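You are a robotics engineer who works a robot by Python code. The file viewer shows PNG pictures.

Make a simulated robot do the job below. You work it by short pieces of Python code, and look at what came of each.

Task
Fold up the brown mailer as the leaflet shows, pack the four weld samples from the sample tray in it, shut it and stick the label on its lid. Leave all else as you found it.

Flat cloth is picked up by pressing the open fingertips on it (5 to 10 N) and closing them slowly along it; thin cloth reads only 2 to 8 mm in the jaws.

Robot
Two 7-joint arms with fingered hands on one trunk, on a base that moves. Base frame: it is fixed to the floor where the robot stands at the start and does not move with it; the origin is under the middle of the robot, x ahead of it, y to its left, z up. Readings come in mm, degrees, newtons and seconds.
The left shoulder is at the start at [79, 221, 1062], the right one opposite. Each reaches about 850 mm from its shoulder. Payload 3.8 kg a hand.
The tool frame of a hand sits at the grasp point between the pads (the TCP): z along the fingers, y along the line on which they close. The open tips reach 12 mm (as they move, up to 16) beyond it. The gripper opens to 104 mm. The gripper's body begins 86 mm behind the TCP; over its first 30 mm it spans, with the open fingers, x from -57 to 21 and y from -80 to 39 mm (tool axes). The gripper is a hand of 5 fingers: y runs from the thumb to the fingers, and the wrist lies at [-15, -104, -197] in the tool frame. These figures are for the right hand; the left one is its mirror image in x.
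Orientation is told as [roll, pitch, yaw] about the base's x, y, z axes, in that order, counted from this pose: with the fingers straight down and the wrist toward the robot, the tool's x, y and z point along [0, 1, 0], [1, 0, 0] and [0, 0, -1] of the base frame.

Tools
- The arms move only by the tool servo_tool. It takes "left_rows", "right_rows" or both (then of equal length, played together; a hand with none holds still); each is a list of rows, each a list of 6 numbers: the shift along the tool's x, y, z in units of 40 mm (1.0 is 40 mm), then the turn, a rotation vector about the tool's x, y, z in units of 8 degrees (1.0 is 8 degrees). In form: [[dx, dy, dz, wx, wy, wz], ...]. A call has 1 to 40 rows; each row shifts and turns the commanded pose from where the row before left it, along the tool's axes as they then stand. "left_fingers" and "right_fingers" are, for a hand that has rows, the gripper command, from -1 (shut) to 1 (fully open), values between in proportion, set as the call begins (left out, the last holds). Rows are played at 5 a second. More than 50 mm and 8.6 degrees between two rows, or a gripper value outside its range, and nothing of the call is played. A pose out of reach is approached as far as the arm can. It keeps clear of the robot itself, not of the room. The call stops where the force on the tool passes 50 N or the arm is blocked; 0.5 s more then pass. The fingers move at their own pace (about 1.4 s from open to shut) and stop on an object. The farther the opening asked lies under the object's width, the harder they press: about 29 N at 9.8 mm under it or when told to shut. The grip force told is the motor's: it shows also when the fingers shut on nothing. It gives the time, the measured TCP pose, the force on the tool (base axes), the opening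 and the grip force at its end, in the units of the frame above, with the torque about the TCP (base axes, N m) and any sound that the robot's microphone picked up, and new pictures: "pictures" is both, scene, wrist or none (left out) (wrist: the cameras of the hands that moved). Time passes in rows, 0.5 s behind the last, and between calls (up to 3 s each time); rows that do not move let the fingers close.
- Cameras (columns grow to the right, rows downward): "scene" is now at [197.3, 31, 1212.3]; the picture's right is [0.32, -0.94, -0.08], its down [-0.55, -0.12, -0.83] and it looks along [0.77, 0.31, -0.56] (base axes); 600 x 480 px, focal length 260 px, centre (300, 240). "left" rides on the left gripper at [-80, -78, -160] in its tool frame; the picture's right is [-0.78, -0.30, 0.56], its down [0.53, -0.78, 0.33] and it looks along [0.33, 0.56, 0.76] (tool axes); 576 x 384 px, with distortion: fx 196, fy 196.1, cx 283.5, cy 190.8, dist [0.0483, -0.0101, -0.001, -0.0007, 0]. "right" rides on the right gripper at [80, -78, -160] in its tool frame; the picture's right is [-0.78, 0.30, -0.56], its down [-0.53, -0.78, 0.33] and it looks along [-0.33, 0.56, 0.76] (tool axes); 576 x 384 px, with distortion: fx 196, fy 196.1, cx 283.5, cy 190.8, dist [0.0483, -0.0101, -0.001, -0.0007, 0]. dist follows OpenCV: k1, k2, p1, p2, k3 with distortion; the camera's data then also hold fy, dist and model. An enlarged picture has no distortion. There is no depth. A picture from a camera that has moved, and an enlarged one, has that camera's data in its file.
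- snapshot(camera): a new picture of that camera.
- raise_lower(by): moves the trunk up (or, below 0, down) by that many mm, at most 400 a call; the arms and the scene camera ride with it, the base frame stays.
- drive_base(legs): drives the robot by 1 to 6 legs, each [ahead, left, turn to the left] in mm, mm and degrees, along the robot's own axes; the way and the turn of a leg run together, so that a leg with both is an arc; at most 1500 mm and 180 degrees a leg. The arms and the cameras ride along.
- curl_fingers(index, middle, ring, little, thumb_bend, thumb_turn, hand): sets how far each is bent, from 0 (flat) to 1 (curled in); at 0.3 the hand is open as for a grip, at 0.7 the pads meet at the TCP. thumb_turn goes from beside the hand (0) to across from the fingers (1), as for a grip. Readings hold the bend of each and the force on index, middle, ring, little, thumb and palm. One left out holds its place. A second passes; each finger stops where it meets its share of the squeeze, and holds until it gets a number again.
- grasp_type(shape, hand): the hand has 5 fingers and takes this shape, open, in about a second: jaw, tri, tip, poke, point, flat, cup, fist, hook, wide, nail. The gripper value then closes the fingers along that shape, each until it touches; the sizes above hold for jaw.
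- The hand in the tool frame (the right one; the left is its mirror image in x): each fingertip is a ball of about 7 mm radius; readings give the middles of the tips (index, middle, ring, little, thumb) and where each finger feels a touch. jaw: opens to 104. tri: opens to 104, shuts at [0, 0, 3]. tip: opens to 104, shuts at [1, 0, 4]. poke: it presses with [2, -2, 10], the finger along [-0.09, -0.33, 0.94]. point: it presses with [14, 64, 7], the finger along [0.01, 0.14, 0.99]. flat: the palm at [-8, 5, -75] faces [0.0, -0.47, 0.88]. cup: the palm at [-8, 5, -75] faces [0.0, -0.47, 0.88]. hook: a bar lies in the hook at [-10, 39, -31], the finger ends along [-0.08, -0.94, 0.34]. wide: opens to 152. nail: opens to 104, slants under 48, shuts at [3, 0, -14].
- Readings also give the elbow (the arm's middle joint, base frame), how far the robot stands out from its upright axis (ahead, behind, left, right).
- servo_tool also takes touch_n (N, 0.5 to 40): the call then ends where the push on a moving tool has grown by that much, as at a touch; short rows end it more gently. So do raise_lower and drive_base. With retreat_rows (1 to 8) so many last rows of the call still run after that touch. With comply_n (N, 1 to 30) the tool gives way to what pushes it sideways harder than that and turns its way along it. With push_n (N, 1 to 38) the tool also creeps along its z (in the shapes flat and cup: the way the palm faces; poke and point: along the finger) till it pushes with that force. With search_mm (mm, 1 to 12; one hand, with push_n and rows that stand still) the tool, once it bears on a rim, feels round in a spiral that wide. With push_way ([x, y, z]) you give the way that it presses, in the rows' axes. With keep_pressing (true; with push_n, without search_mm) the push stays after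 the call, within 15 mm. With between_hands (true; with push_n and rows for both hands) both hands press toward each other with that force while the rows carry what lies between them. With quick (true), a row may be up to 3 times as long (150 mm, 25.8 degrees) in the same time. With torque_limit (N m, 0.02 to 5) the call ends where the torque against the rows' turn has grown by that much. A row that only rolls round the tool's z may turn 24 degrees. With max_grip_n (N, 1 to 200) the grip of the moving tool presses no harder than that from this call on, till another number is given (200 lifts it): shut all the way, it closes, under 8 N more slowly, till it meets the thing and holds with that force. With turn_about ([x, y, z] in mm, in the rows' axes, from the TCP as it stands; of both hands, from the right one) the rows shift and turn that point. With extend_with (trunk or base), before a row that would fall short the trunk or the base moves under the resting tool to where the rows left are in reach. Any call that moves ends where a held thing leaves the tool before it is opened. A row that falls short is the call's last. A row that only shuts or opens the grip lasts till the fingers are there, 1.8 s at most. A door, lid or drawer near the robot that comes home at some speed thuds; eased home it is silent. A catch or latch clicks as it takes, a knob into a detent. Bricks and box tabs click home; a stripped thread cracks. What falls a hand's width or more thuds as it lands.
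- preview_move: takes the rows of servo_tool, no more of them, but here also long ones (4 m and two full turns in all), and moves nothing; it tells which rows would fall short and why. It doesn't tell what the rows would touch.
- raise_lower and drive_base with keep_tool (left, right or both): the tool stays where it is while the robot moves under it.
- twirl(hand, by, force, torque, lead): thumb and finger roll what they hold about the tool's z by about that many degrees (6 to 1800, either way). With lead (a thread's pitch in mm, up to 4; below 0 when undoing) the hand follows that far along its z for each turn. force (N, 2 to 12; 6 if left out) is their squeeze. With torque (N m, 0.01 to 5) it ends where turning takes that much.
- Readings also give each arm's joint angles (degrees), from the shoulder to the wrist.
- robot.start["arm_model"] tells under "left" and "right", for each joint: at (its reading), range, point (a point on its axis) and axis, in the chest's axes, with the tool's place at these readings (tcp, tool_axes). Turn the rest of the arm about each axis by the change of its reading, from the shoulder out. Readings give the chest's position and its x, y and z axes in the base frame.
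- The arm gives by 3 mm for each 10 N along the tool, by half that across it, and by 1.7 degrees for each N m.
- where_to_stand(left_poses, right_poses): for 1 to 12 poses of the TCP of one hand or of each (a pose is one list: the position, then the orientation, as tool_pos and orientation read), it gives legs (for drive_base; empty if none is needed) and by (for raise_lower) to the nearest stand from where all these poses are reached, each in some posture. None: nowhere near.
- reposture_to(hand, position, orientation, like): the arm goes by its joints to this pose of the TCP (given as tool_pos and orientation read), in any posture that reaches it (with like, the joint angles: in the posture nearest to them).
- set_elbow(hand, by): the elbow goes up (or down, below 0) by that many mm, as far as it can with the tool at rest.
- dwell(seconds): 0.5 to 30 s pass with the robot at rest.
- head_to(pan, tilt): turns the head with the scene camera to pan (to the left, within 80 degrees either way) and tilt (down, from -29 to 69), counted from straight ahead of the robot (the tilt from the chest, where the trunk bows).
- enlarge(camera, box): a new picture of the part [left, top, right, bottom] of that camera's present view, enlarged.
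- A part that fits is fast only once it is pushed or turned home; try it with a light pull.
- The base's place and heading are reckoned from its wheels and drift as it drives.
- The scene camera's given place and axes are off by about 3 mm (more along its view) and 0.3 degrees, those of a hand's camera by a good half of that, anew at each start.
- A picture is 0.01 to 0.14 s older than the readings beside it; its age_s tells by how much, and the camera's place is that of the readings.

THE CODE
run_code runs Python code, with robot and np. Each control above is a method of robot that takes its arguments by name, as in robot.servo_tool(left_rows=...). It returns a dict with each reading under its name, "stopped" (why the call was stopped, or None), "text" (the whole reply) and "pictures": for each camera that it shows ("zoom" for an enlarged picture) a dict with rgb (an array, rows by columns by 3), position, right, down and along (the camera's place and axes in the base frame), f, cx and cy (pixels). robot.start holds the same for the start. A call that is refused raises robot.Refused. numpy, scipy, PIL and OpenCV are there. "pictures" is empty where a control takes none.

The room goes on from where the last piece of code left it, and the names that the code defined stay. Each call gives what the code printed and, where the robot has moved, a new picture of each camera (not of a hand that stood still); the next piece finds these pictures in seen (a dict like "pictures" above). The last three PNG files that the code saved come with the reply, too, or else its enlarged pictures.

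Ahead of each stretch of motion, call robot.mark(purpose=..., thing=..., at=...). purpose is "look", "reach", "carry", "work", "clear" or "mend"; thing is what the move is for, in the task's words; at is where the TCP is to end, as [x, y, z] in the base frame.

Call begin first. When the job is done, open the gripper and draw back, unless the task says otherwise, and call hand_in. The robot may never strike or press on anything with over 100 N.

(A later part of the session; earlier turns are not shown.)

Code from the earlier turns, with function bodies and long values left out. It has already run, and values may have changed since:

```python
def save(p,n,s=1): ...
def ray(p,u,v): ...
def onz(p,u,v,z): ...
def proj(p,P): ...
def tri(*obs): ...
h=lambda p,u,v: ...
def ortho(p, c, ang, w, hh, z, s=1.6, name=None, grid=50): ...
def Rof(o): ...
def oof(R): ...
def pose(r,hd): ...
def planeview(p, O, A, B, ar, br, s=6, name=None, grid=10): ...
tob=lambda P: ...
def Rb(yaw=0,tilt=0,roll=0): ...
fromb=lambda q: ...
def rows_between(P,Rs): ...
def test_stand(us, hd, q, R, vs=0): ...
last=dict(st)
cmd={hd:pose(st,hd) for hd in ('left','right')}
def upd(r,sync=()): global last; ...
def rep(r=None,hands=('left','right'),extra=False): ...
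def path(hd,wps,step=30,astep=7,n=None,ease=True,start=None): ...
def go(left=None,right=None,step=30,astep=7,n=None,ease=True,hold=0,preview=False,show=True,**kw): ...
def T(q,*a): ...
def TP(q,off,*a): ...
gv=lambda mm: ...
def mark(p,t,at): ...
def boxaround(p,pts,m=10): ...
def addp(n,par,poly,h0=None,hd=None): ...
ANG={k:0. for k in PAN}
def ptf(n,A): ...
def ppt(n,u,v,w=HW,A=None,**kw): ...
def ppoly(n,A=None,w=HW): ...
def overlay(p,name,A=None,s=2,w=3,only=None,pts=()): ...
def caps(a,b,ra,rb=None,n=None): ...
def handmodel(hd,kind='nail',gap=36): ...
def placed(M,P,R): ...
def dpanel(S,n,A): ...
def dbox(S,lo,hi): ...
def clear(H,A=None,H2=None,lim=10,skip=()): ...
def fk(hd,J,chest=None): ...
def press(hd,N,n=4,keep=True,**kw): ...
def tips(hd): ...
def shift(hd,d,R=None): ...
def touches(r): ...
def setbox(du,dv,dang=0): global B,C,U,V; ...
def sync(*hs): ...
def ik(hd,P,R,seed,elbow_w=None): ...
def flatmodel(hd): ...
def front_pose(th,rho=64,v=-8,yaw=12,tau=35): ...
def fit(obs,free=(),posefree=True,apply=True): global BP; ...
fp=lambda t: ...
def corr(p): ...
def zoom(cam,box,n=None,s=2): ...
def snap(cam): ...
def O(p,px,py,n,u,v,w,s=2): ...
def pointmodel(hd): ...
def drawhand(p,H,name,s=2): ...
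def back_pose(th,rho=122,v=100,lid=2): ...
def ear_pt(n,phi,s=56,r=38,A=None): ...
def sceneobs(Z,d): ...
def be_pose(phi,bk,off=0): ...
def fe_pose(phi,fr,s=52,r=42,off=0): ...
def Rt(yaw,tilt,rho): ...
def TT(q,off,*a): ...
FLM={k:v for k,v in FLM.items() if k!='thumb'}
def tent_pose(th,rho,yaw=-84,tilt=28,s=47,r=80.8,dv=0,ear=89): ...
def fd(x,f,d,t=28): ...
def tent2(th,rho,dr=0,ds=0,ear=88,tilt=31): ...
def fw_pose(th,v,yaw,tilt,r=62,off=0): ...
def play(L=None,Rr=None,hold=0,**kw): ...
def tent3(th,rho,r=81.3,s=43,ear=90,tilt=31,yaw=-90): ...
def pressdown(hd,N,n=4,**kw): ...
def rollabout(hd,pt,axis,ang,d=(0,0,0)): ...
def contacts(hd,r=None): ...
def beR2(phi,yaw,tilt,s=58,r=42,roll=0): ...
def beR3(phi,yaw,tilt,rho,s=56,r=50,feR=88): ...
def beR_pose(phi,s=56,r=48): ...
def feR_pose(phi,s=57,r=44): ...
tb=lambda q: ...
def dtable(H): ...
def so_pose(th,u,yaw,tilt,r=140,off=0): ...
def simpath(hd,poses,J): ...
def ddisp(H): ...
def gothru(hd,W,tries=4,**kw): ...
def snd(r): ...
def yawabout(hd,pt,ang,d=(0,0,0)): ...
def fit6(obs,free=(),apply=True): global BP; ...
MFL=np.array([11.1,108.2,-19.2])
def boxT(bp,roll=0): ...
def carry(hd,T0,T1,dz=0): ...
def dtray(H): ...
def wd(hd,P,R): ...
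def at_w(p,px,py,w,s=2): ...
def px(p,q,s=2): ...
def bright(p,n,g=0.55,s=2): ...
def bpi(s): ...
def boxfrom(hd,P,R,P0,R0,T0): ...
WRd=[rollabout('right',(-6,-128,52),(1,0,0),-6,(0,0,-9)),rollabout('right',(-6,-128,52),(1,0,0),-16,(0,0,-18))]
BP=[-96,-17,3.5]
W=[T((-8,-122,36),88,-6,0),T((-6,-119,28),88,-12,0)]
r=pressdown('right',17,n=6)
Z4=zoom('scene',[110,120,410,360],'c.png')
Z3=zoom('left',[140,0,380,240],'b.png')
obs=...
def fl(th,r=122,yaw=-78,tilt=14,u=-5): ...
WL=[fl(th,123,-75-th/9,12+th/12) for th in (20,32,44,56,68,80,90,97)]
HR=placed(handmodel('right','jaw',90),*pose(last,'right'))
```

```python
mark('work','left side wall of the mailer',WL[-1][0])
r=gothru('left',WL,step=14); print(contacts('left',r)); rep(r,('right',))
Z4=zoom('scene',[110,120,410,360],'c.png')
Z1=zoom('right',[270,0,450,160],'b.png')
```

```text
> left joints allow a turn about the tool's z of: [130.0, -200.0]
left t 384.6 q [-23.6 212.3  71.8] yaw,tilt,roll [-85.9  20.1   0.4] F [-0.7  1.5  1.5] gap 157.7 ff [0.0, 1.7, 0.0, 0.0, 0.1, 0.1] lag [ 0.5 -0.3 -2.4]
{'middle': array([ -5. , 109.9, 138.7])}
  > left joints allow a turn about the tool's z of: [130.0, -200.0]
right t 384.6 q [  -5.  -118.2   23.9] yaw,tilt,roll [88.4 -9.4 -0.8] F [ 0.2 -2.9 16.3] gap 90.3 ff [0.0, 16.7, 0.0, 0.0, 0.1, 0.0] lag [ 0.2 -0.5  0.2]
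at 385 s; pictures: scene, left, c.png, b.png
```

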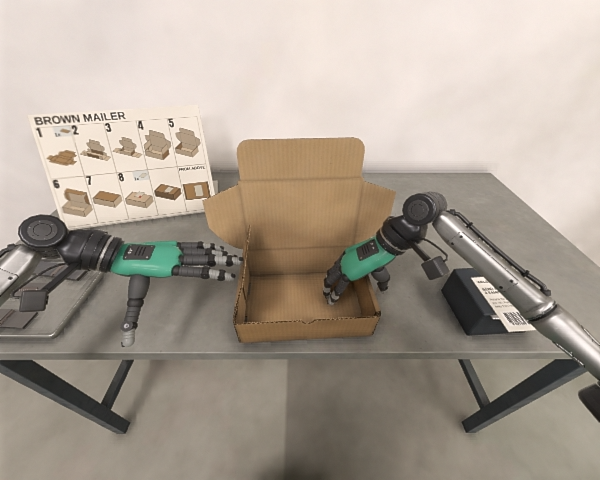

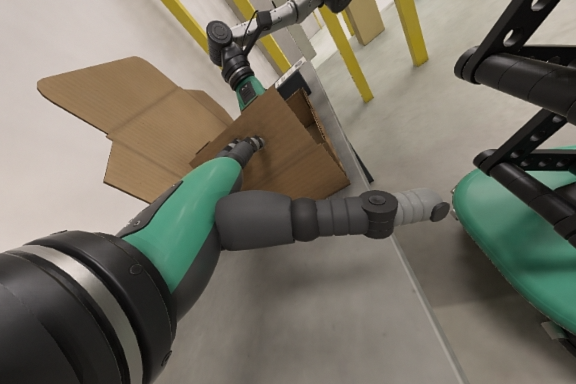

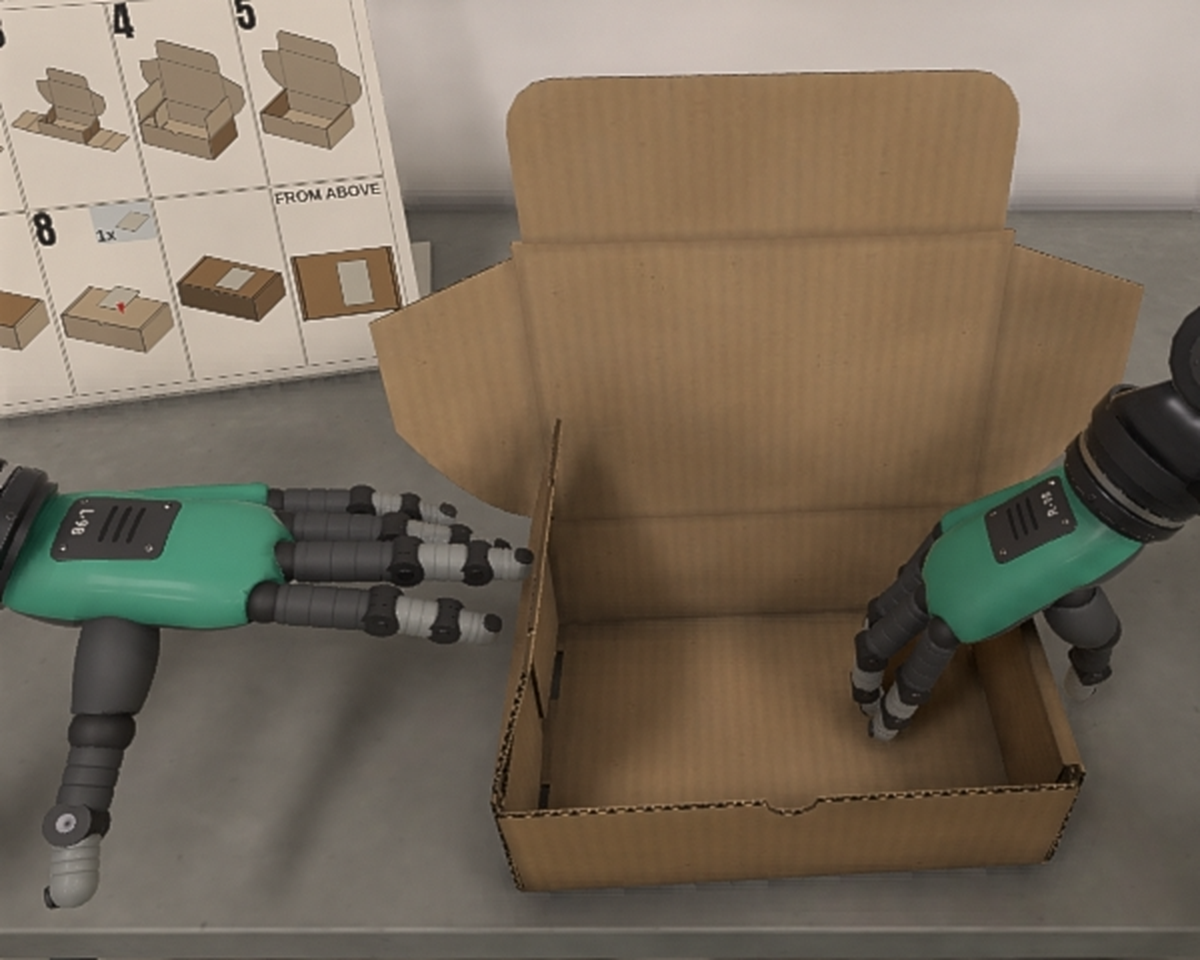

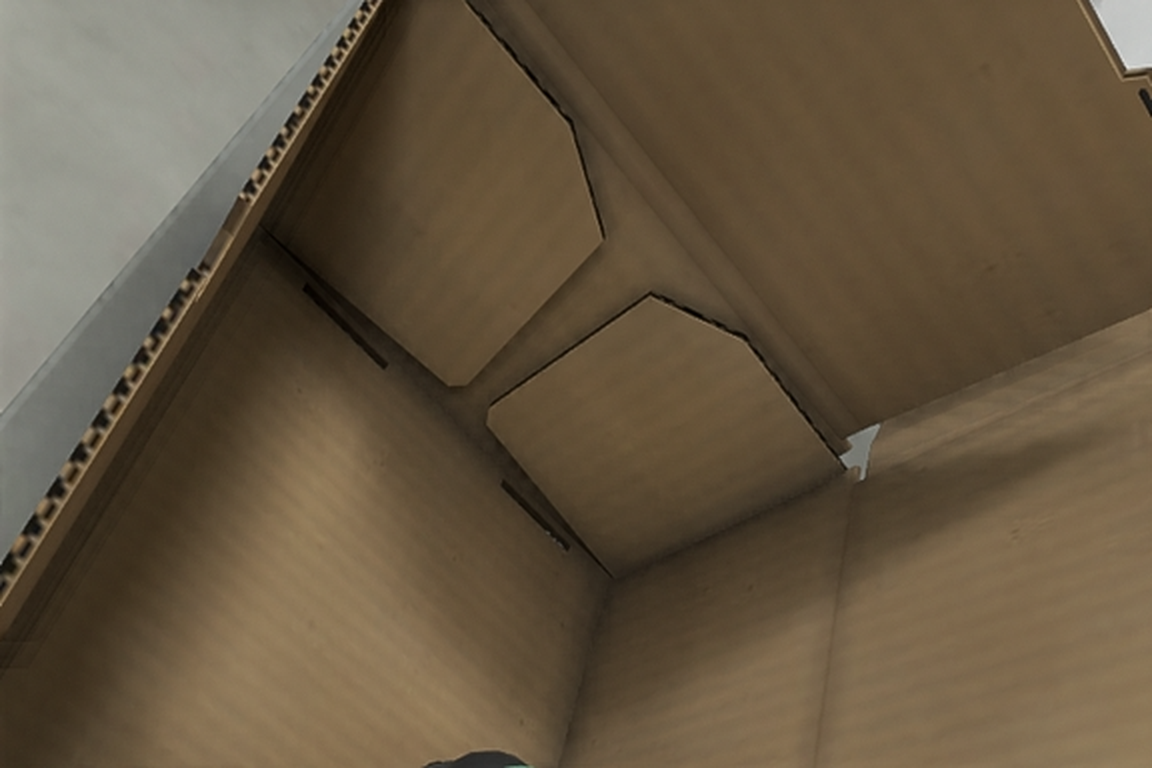

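```python
mark('work','left inner wall of the mailer',cmd['left'][0])
r=upd(robot.curl_fingers(hand='left',index=0.37,middle=0.37,ring=0.37,little=0.3,thumb_bend=0.6,thumb_turn=1)); rep(r,('left',),extra=True); print(contacts('left',r))
Z4=zoom('scene',[110,120,410,360],'c.png')
FPL=np.array([10,50,4.]); THL=np.array([0,-21,2.6])
WL=[TP((-8,v,w),FPL,-89,t) for v,w,t in ((152,108,21),(138,126,23),(123,133,26),(104,131,28),(82,116,28),(71.5,94,28))]
for w in WL:
    H=placed(handmodel('left','jaw',70),*w)
    print(tob(w[0]),tob(w[0]+w[1]@THL),[c for c in clear(H,H2=HR,lim=10,skip=('soL','srL','siL'))][:3],wd('left',*w))
go(left=WL,preview=True)
```

```text
left t 385.9 q [-23.5 212.8  71.9] yaw,tilt,roll [-85.9  20.3   0.3] F [-0.4  2.   1.3] gap 81.2 ff [0.1, 2.2, 0.0, 0.1, 0.0, 0.0] lag [ 0.5 -0.8 -2.5]
   tips [[-5.8, 55.4, 1.7], [10.3, 90.0, -4.8], [28.4, 54.6, 0.2], [47.0, 59.1, -20.3], [-64.6, -18.6, -15.6]] bend [0.34, 0.11, 0.33, 0.26, 0.41, 0.35] 
   J [21.5, 51.6, -9.4, 105.8, 105.4, -76.8, -63.4] elbow [-325.6  475.4  155.2]
{'middle': array([-10.2, 122. , 107.2])}
[-18.8 199.9  93.8] [-19.2 218.6  83.9] [] 429
[-18.8 185.4 110.1] [-19.1 203.7  99.5] [] 424
[-18.8 169.5 114.7] [-19.1 187.2 103.1] [] 423
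[-18.8 149.8 111.1] [-19.1 167.2  98.9] [] 422
[-18.8 127.8  96.1] [-19.1 145.2  83.9] [] 422
[-18.8 117.3  74.1] [-19.1 134.7  61.9] [] 427
6 rows: every row is in reach
left fingertips at the last pose, as now bent (base frame): [[553.0, 377.0, 899.0], [576.0, 355.0, 922.0], [585.0, 386.0, 900.0], [602.0, 397.0, 920.0], [477.0, 432.0, 881.0]]
at 386 s; pictures: scene, left, c.png
```

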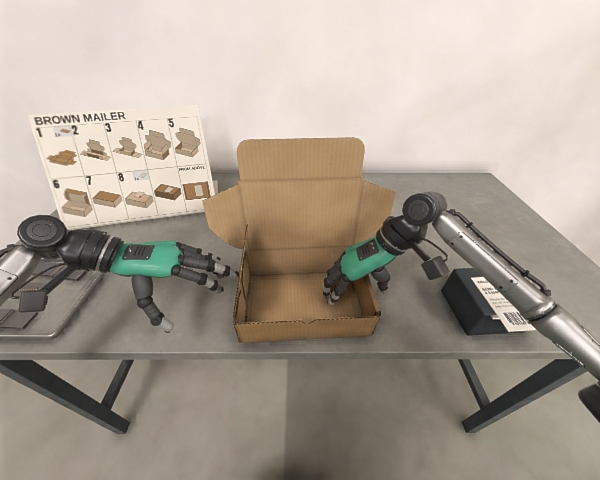

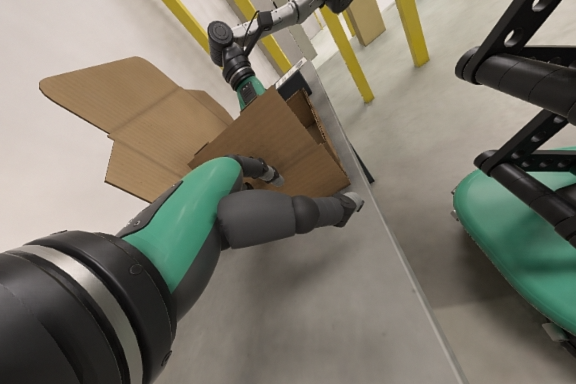

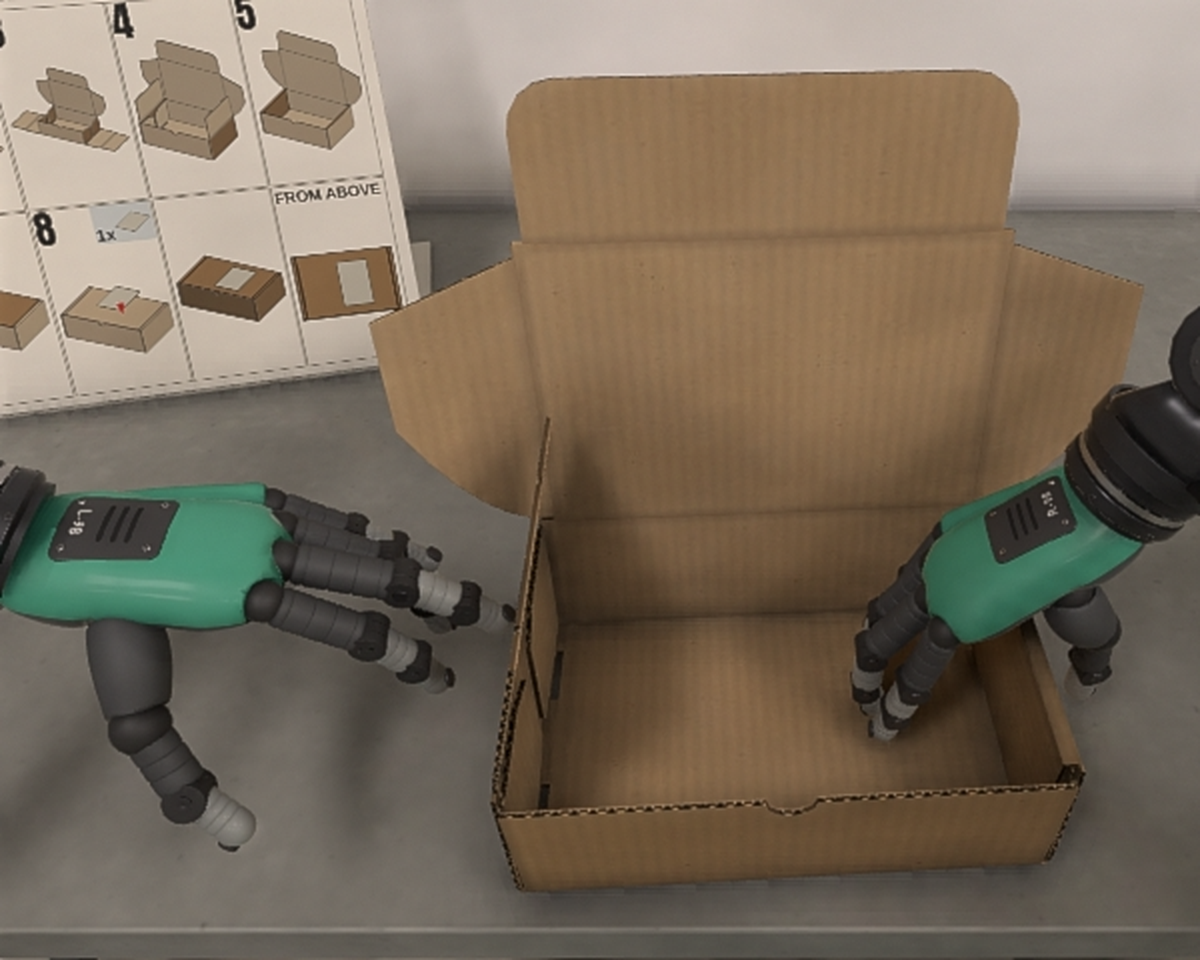

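```python
r=upd(robot.curl_fingers(hand='left',index=0.37,middle=0.37,ring=0.37,thumb_bend=0.6,thumb_turn=1)); rep(r,('left',),extra=True); print(contacts('left',r))
Z4=zoom('scene',[110,120,410,360],'c.png')
```

```text
left t 387.9 q [-22.8 211.8  70.6] yaw,tilt,roll [-85.9  20.1   0.3] F [-0.1  0.5 -0.4] gap 69.7 ff [0.1, 0.4, 0.1, 0.0, 0.0, 0.0] lag [-0.3  0.2 -1.2]
   tips [[-5.7, 49.5, 3.7], [11.1, 44.7, 7.7], [27.8, 51.9, 0.6], [48.0, 54.3, -18.3], [-50.2, -20.9, -7.2]] bend [0.37, 0.39, 0.37, 0.34, 0.48, 0.64] 
   J [21.9, 51.5, -9.9, 105.6, 105.0, -76.9, -63.3] elbow [-329.9  476.7  156.4]
{'middle': array([ -9.9, 163.9, 125.9])}
at 388 s; pictures: scene, left, c.png
```

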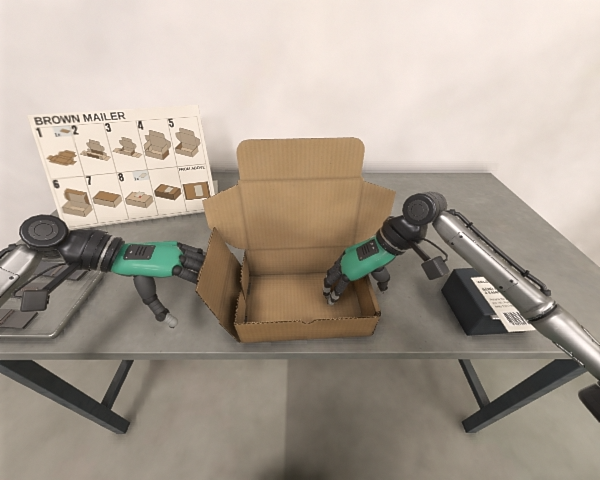

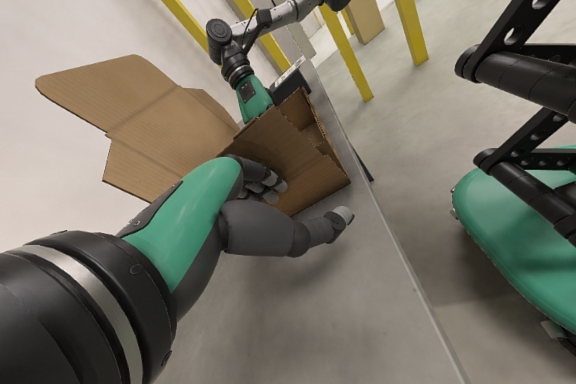

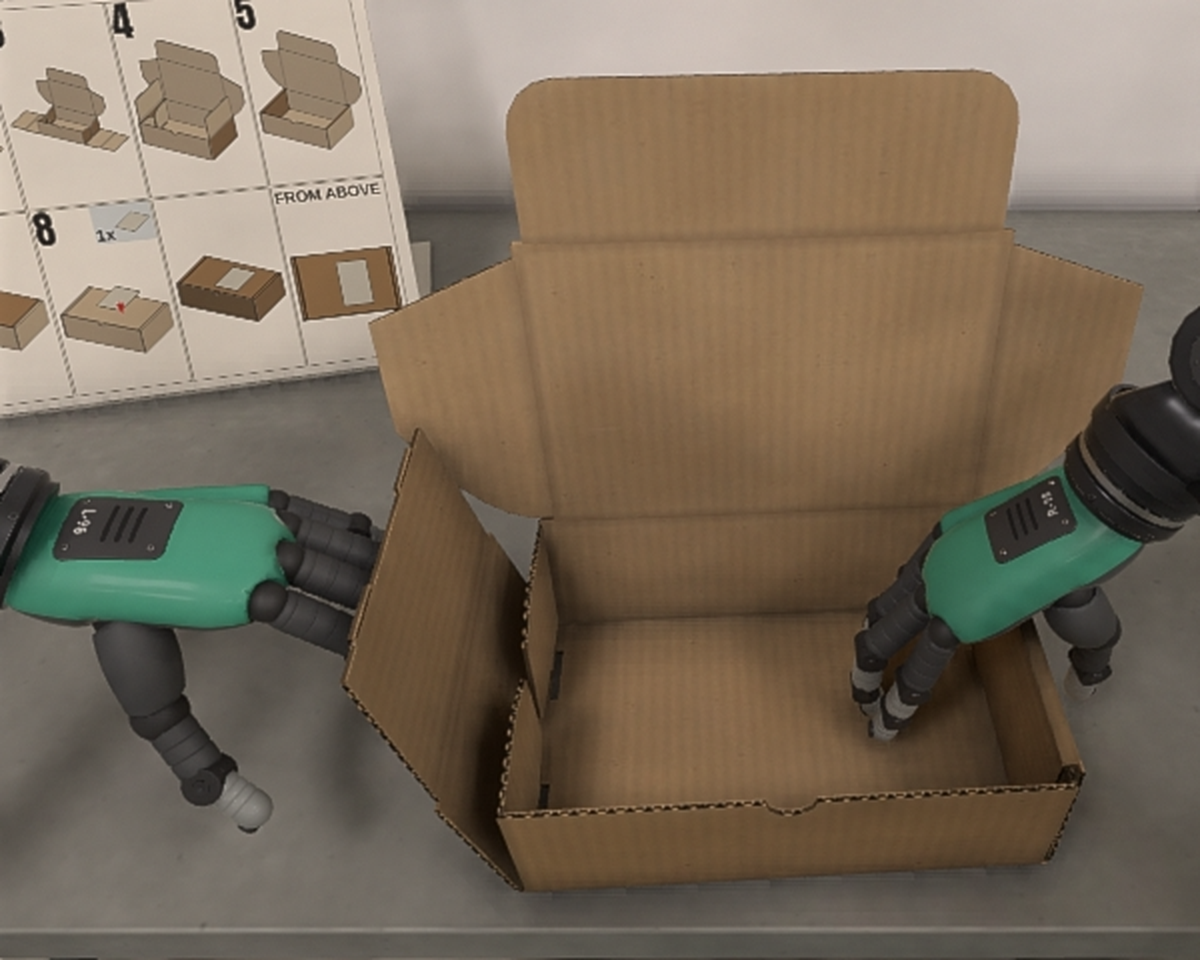

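```python
for k in range(2):
    r=upd(robot.curl_fingers(hand='left',thumb_bend=0.6,thumb_turn=1)); print(last['left_bend'],last['left_fingertips'][4])
    if last['left_bend'][5]>0.9: break
r=gothru('left',WL[:4],step=10); print(contacts('left',r)); rep(r,extra=True)
Z4=zoom('scene',[160,190,340,350],'c.png')
Z3=zoom('left',[170,60,390,260],'b.png')
```

```text
[0.37, 0.39, 0.37, 0.34, 0.48, 1.0] [0.0, -20.8, 3.1]
  > left joints allow a turn about the tool's z of: [130.0, -200.0]
left t 391.4 q [-17.6 149.3 112.8] yaw,tilt,roll [-88.9  28.    0.1] F [-0.1  2.4  0.9] gap 56.2 ff [0.7, 2.2, 0.0, 0.0, 0.0, 0.1] lag [-1.2  0.5 -1.7]
{'index': array([-28.7,  95.5, 129.6]), 'middle': array([ -9.8, 102. , 120.1])}
  > left joints allow a turn about the tool's z of: [130.0, -200.0]
left t 391.4 q [-17.6 149.3 112.8] yaw,tilt,roll [-88.9  28.    0.1] F [-0.1  2.4  0.9] gap 56.2 ff [0.7, 2.2, 0.0, 0.0, 0.0, 0.1] lag [-1.2  0.5 -1.7]
   tips [[-8.1, 50.1, 4.2], [11.5, 42.9, 7.6], [26.7, 50.8, 0.4], [47.1, 52.6, -17.0], [0.0, -20.8, 3.1]] bend [0.37, 0.41, 0.37, 0.33, 0.49, 1.0] 
   J [28.9, 44.5, -13.5, 106.1, 106.9, -76.9, -59.3] elbow [-299.7  449.3  138. ]
right t 391.4 q [  -4.9 -118.1   23.9] yaw,tilt,roll [88.4 -9.4 -0.8] F [-0.7 -2.4 16.4] gap 90.3 ff [0.1, 16.7, 0.1, 0.0, 0.0, 0.0] lag [ 0.1 -0.5  0.2]
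   tips [[6.8, 64.0, 0.5], [-11.1, 66.8, 3.1], [-28.0, 66.6, -2.3], [-43.9, 61.2, -21.9], [-7.8, -39.6, 2.1]] bend [0.26, 0.25, 0.25, 0.25, 0.52, 1.0] 
   J [49.0, 36.4, -39.4, 98.6, 73.9, -89.5, -50.2] elbow [-266.  -354.6  158.5]
at 391 s; pictures: scene, left, c.png, b.png
```

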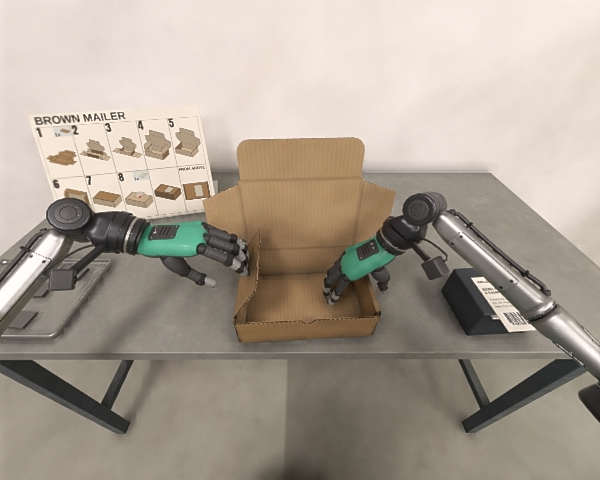

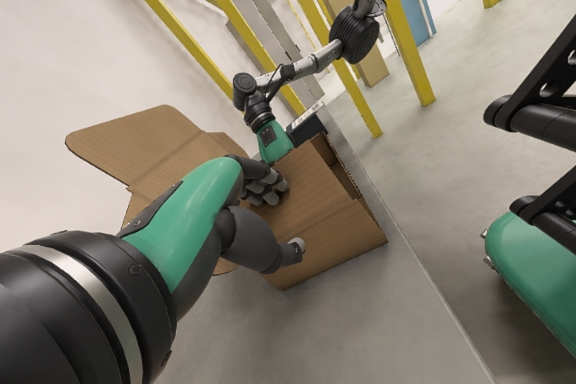

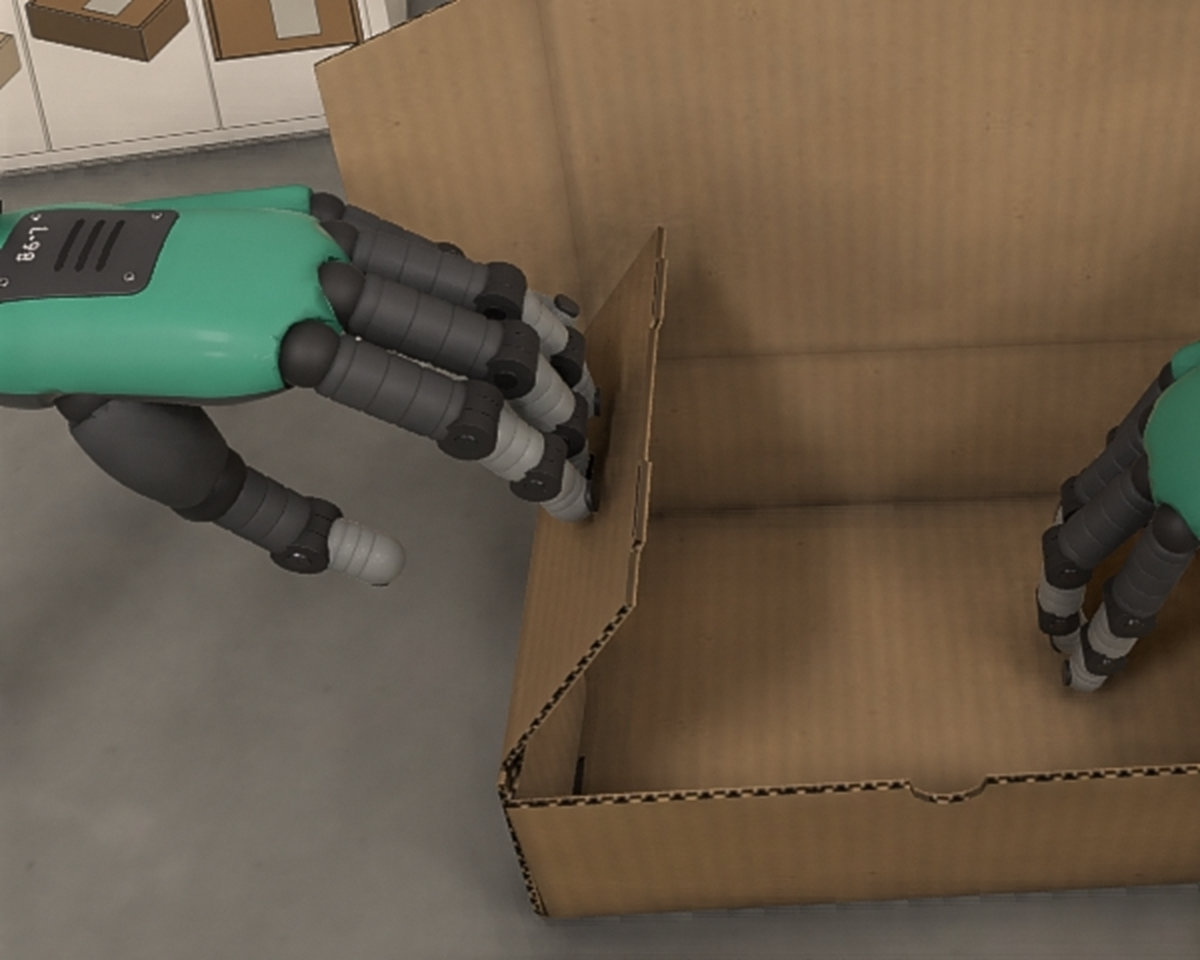

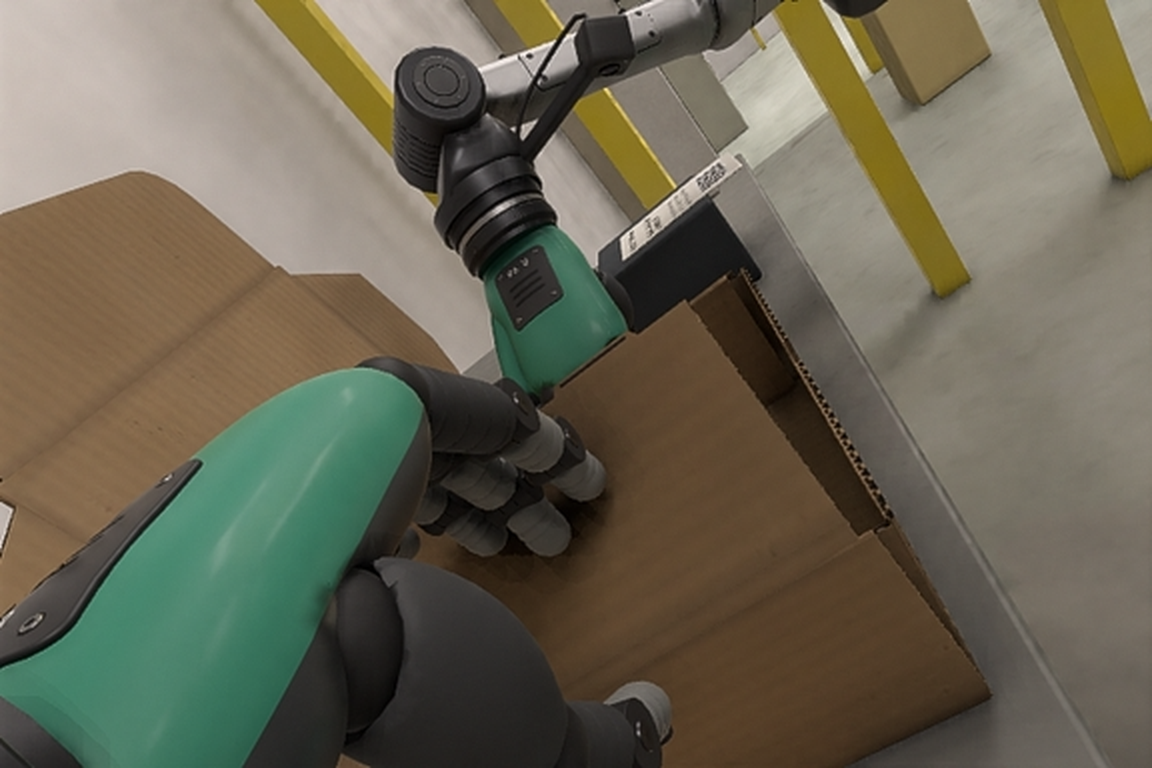

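```python
WL2=[TT((-6,82,116),FPL,-89,28,0),TT((-2,71.5,94),FPL,-90,28,3)]+[TT((u,133.5,w),THL,-90,t,ro) for u,w,t,ro in ((-11,59,21,7),(-8,55,13,14),(-4,50,6,22),(0,45,0,30))]
A=dict(ANG,soL=90,srL=70,siL=60)
for w in WL2:
    H=placed(handmodel('left','jaw',56),*w)
    print(tob(w[0]),tob(w[0]+w[1]@FPL),[c for c in clear(H,A,H2=HR,lim=8,skip=('srL','siL'))][:4],wd('left',*w))
Wend=TT((3,131.5,25),(0,0,0),-90,0,30)
print(clear(placed(handmodel('left','jaw',10),*Wend),dict(ANG,soL=90,srL=90,siL=90),lim=8)[:8])
go(left=WL2+[Wend],preview=True)
print(ik('left',*Wend,np.array(last['left_joint angles'])))
```

```text
[-16.8 127.8  96.1] [ -6.  82. 116.] [] 424
[-10.9 117.5  73.6] [-2.  71.5 94. ] [] 431
[-12.2 114.8  68.9] [-4.  66.7 84.2] [] 412
[ -9.8 113.6  62. ] [-1.8 64.  71.6] [] 388
[ -5.8 112.9  54.4] [ 3.  62.7 59.3] [] 363
[ -1.3 112.5  47.3] [ 9.4 62.5 48.8] [(8, 'thumb', 'soL')] 342
[(-9, 'index', 'siL'), (-9, 'others', 'siL'), (-6, 'index', 'feL'), (-3, 'index', 'soL'), (-3, 'others', 'beL'), (-3, 'others', 'soL'), (-1, 'index', 'beL'), (0, 'palm', 'siL')]
10 rows: every row is in reach
left fingertips at the last pose, as now bent (base frame): [[571.0, 396.0, 819.0], [587.0, 407.0, 825.0], [598.0, 401.0, 839.0], [607.0, 402.0, 864.0], [559.0, 466.0, 823.0]]
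(array([ 21.6,  44. , -24.9, 122.4,  57.6, -62.2, -56.9]), np.float64(0.0003429635892405498), array([-325.9,  443.1,  123.6]))
at 391 s; pictures: scene
```

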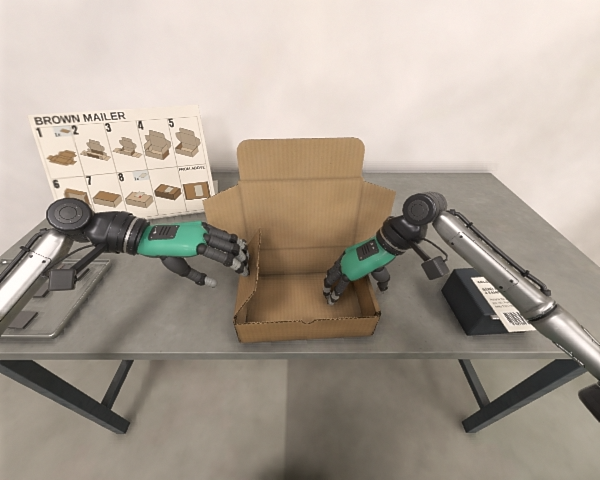

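```python
r=gothru('left',WL2,step=9,astep=4,max_grip_n=12); print(contacts('left',r)); rep(r,extra=True)
Z4=zoom('scene',[160,190,340,350],'c.png')
Z1=zoom('right',[270,0,450,160],'b.png')
```

```text
> left joints allow a turn about the tool's z of: [220.0, -90.0]
left t 395.3 q [ -2.4 111.1  50.2] yaw,tilt,roll [-90.2   0.3  30.3] F [-2.   2.   1.8] gap 58.2 ff [1.6, 0.6, 0.0, 0.1, 2.0, 0.0] lag [ 1.1  1.4 -2.9]
{'index': array([-6.1, 64.5, 40.7]), 'middle': array([10.8, 68.7, 43.9]), 'thumb': array([ -1.1, 127. ,  48.3])}
  > left joints allow a turn about the tool's z of: [220.0, -90.0]
left t 395.3 q [ -2.4 111.1  50.2] yaw,tilt,roll [-90.2   0.3  30.3] F [-2.   2.   1.8] gap 58.2 ff [1.6, 0.6, 0.0, 0.1, 2.0, 0.0] lag [ 1.1  1.4 -2.9]
   tips [[-5.0, 51.2, 2.9], [11.3, 46.2, 8.4], [26.7, 50.8, 0.4], [42.3, 53.9, -17.0], [0.0, -22.9, 1.5]] bend [0.37, 0.39, 0.37, 0.33, 0.57, 1.0] 
   J [29.1, 46.5, -31.4, 125.0, 57.3, -62.2, -49.1] elbow [-301.8  451.9  140.9]
right t 395.3 q [  -4.  -117.3   24.2] yaw,tilt,roll [88.3 -9.5 -0.8] F [ 0. -2. 16.] gap 90.0 ff [0.1, 16.1, 0.0, 0.0, 0.0, 0.0] lag [-0.8 -1.4 -0.1]
   tips [[6.8, 64.0, 0.5], [-10.5, 67.8, 1.9], [-28.0, 66.6, -2.3], [-43.9, 61.2, -21.9], [-7.8, -39.6, 2.1]] bend [0.26, 0.25, 0.25, 0.25, 0.52, 1.0] 
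   J [49.0, 36.3, -39.5, 98.4, 73.8, -89.4, -50.2] elbow [-263.9 -354.2  155.6]
at 395 s; pictures: scene, left, c.png, b.png
```

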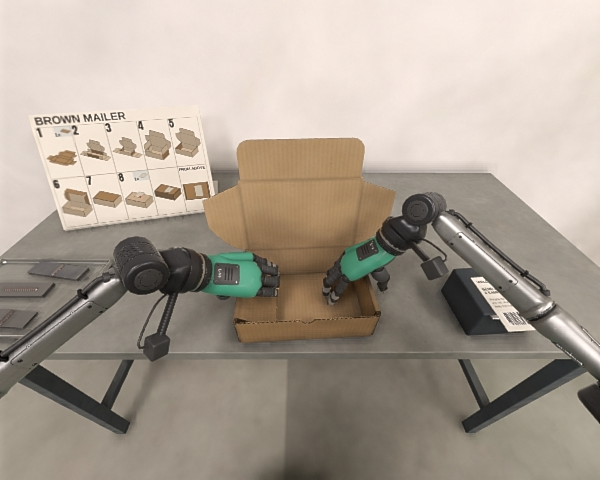

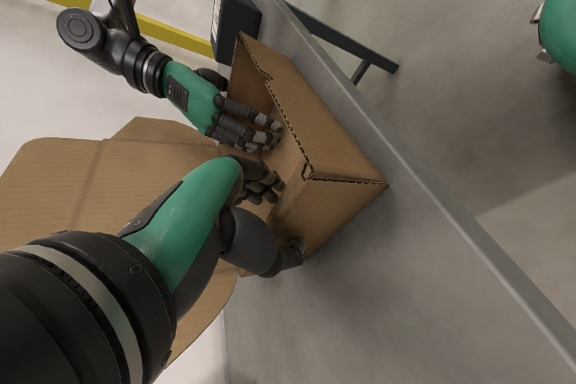

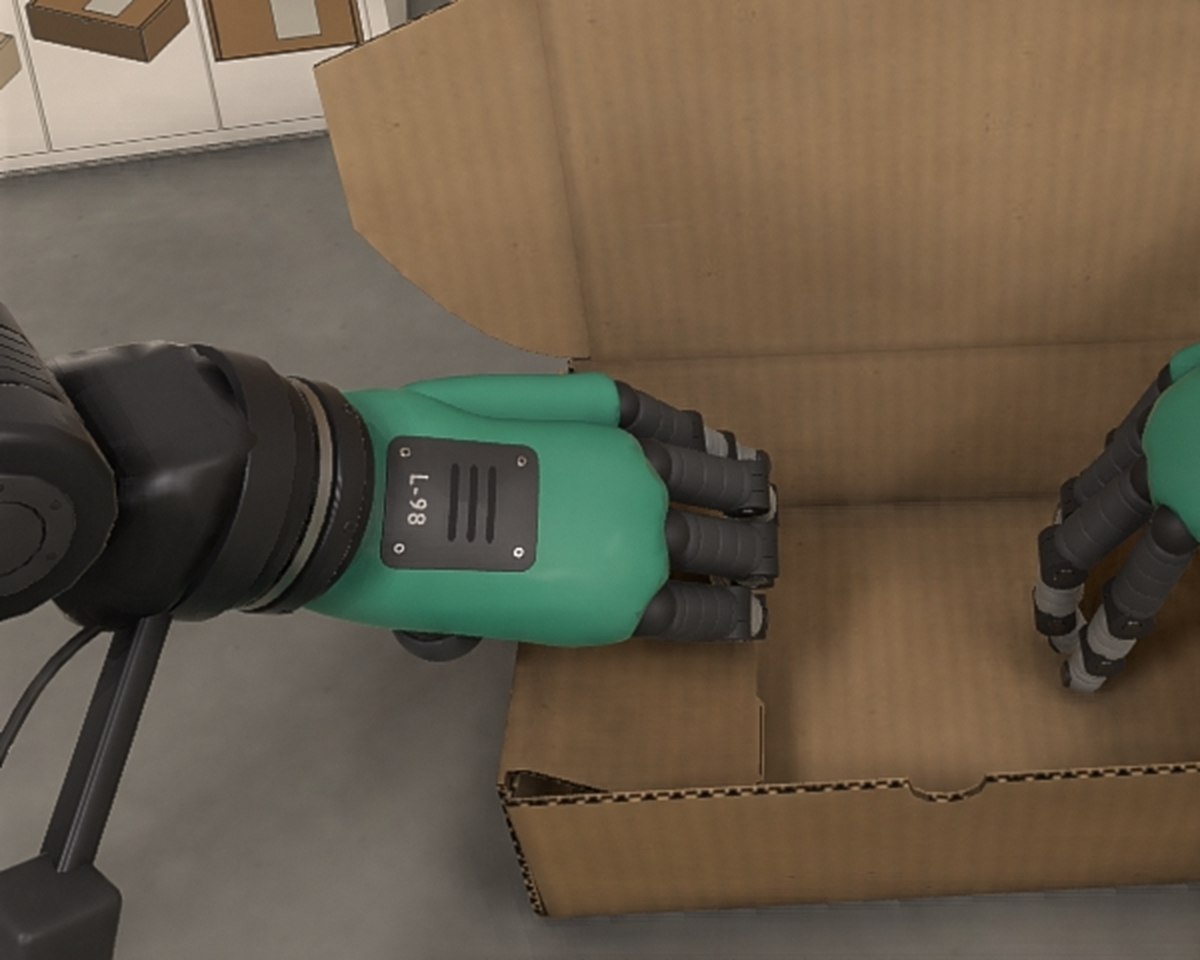

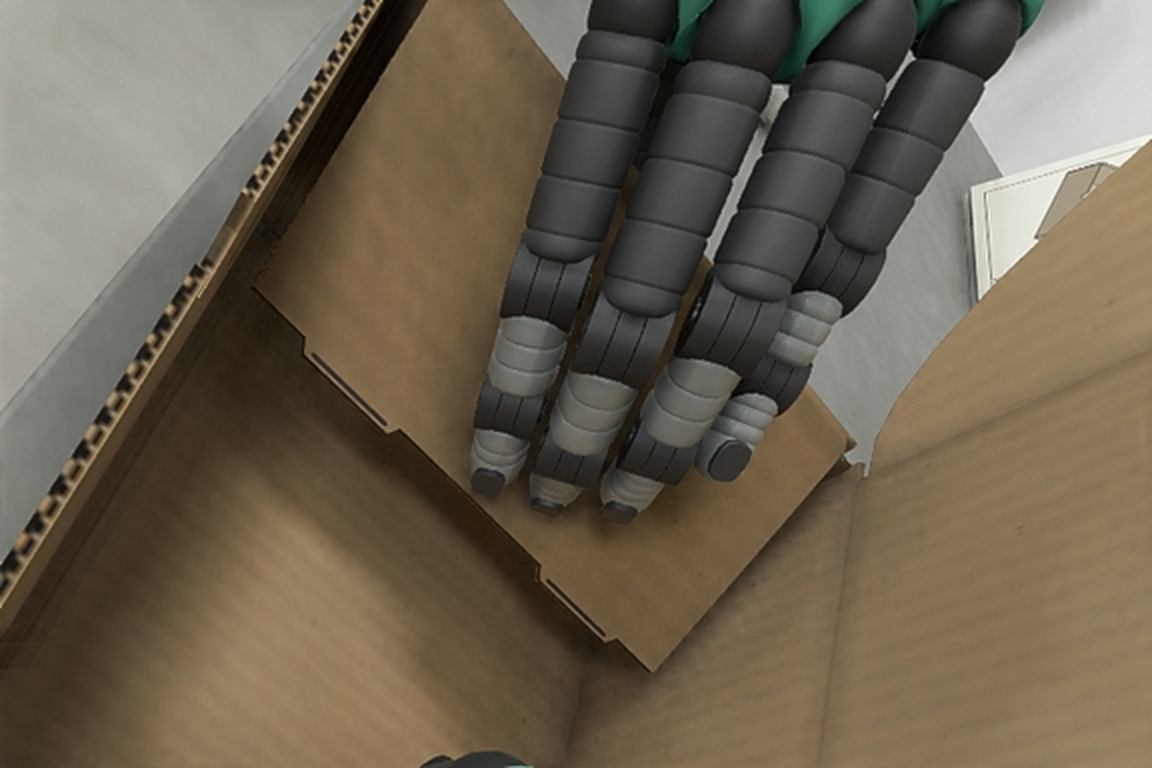

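```python
r=upd(robot.curl_fingers(hand='left',index=0.61,middle=0.61,ring=0.45,thumb_bend=0.82)); rep(r,('left',),extra=True); print(contacts('left',r),snd(r))
Z1=zoom('right',[270,0,450,160],'b.png')
Z3=zoom('left',[260,120,400,240],'a.png')
```

```text
left t 396.1 q [ -2.9 111.6  48.6] yaw,tilt,roll [-89.9   0.3  30.2] F [-2.   2.8  0.8] gap 52.8 ff [1.0, 1.4, 0.1, 0.0, 5.1, 0.1] lag [ 1.6  0.9 -1.3]
   tips [[-6.7, 46.3, 3.8], [10.7, 40.4, 7.8], [27.2, 40.8, 0.4], [42.0, 55.4, -18.1], [3.1, -20.9, 2.7]] bend [0.4, 0.43, 0.45, 0.34, 0.47, 1.0] 
   J [29.0, 46.5, -31.4, 125.0, 57.1, -62.2, -48.9] elbow [-301.8  451.9  140.9]
{'index': array([-5.6, 69.9, 38.1]), 'middle': array([10.6, 74.1, 41.2]), 'thumb': array([  1.1, 126.4,  48.8])} []
at 396 s; pictures: scene, left, b.png, a.png
```

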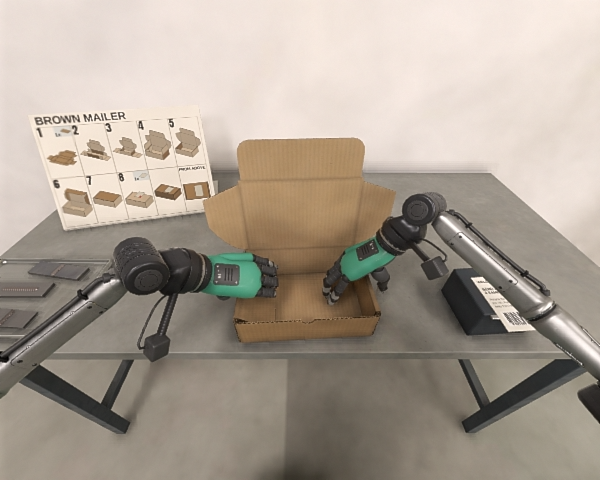

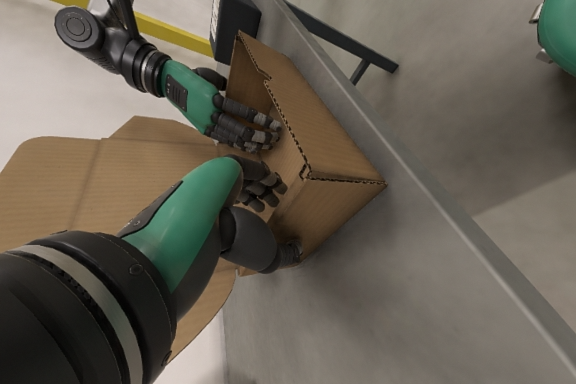

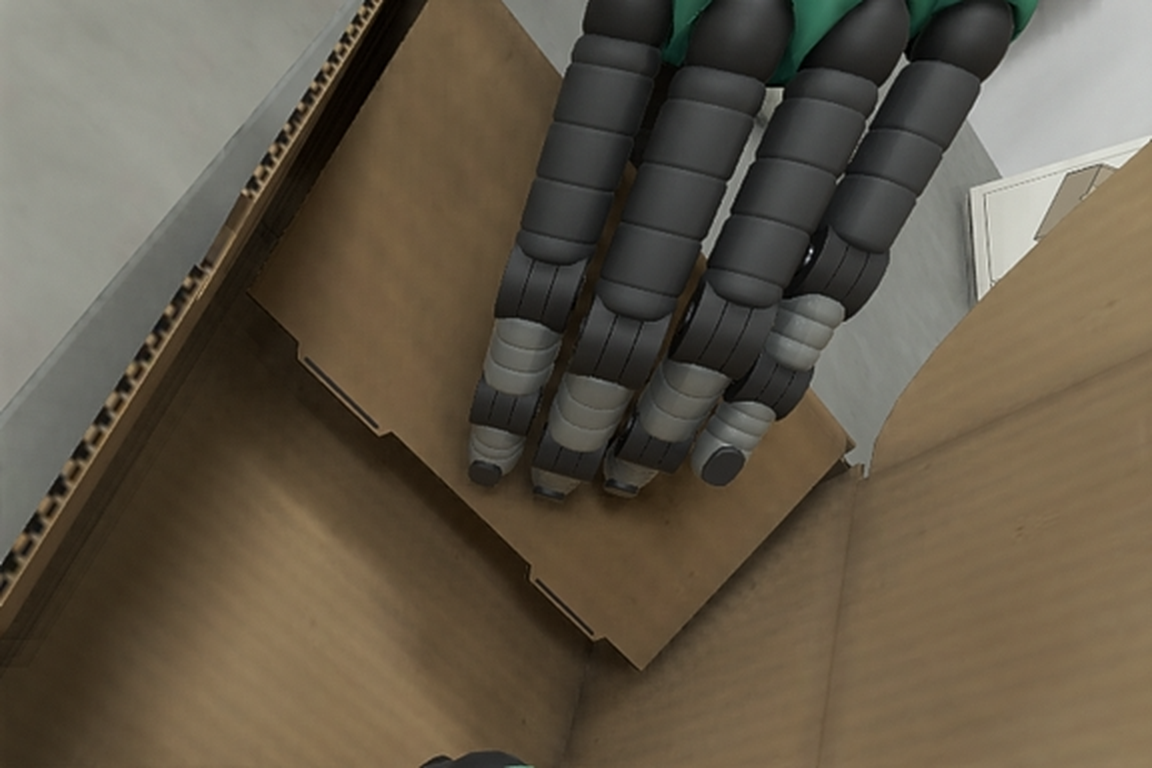

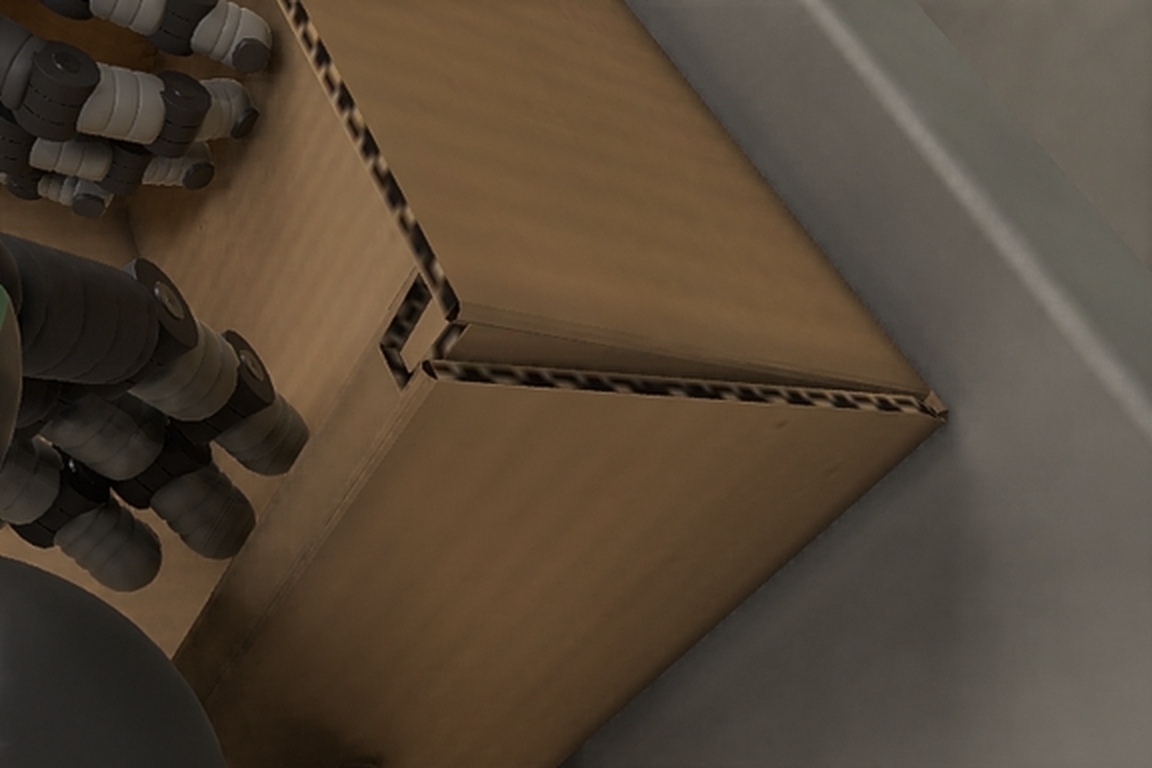

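```python
r=go(left=[TT((0,130.5,38),(0,0,0),-90,0,30)],step=2.5,hold=1,max_grip_n=18); rep(r,('left',),extra=True); print(contacts('left',r),snd(r))
r=upd(robot.curl_fingers(hand='left',index=0.63,middle=0.62,thumb_bend=0.82)); rep(r,('left',),extra=True); print(contacts('left',r),snd(r))
Z1=zoom('right',[270,0,450,160],'b.png')
Z3=zoom('left',[260,120,400,240],'a.png')
```

```text
> left joints allow a turn about the tool's z of: [220.0, -90.0]
left t 398.4 q [  0.5 129.1  37.7] yaw,tilt,roll [-90.    0.1  30.1] F [-0.6 -2.7  0.5] gap 33.6 ff [1.3, 1.4, 0.0, 0.0, 0.8, 0.0] lag [-0.5  1.4  0.3]
  > left joints allow a turn about the tool's z of: [220.0, -90.0]
left t 398.4 q [  0.5 129.1  37.7] yaw,tilt,roll [-90.    0.1  30.1] F [-0.6 -2.7  0.5] gap 33.6 ff [1.3, 1.4, 0.0, 0.0, 0.8, 0.0] lag [-0.5  1.4  0.3]
   tips [[-7.6, 41.8, 4.0], [10.2, 39.3, 8.0], [27.2, 40.8, 0.4], [43.2, 54.3, -18.5], [-1.4, -5.9, 3.1]] bend [0.43, 0.44, 0.45, 0.33, 0.78, 1.0] 
   J [26.6, 49.3, -29.6, 124.0, 60.1, -59.5, -52.3] elbow [-313.3  459.   145.8]
{'index': array([-4.5, 92.4, 28.3]), 'middle': array([14.7, 95.4, 34.1]), 'thumb': array([  1.5, 128. ,  34.4])} []
left t 399.7 q [  1.7 134.5  36.4] yaw,tilt,roll [-90.   -0.   30.1] F [-0.   6.5  0.1] gap 19.0 ff [2.9, 4.2, 0.0, 0.0, 14.1, 0.0] lag [-1.7 -4.   1.6]
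   tips [[-7.2, 36.0, 4.5], [10.8, 34.6, 6.9], [27.2, 40.8, 0.4], [43.2, 54.8, -18.0], [-1.5, 1.6, 0.0]] bend [0.47, 0.48, 0.45, 0.32, 0.79, 1.0] 
   J [26.5, 49.6, -29.5, 123.7, 60.4, -59.4, -52.8] elbow [-311.6  464.2  146. ]
{'index': array([ -2.2, 103.6,  28.5]), 'middle': array([ 13.9, 106.4,  34. ]), 'thumb': array([  0.4, 127. ,  35.7])} []
at 400 s; pictures: scene, left, b.png, a.png
```

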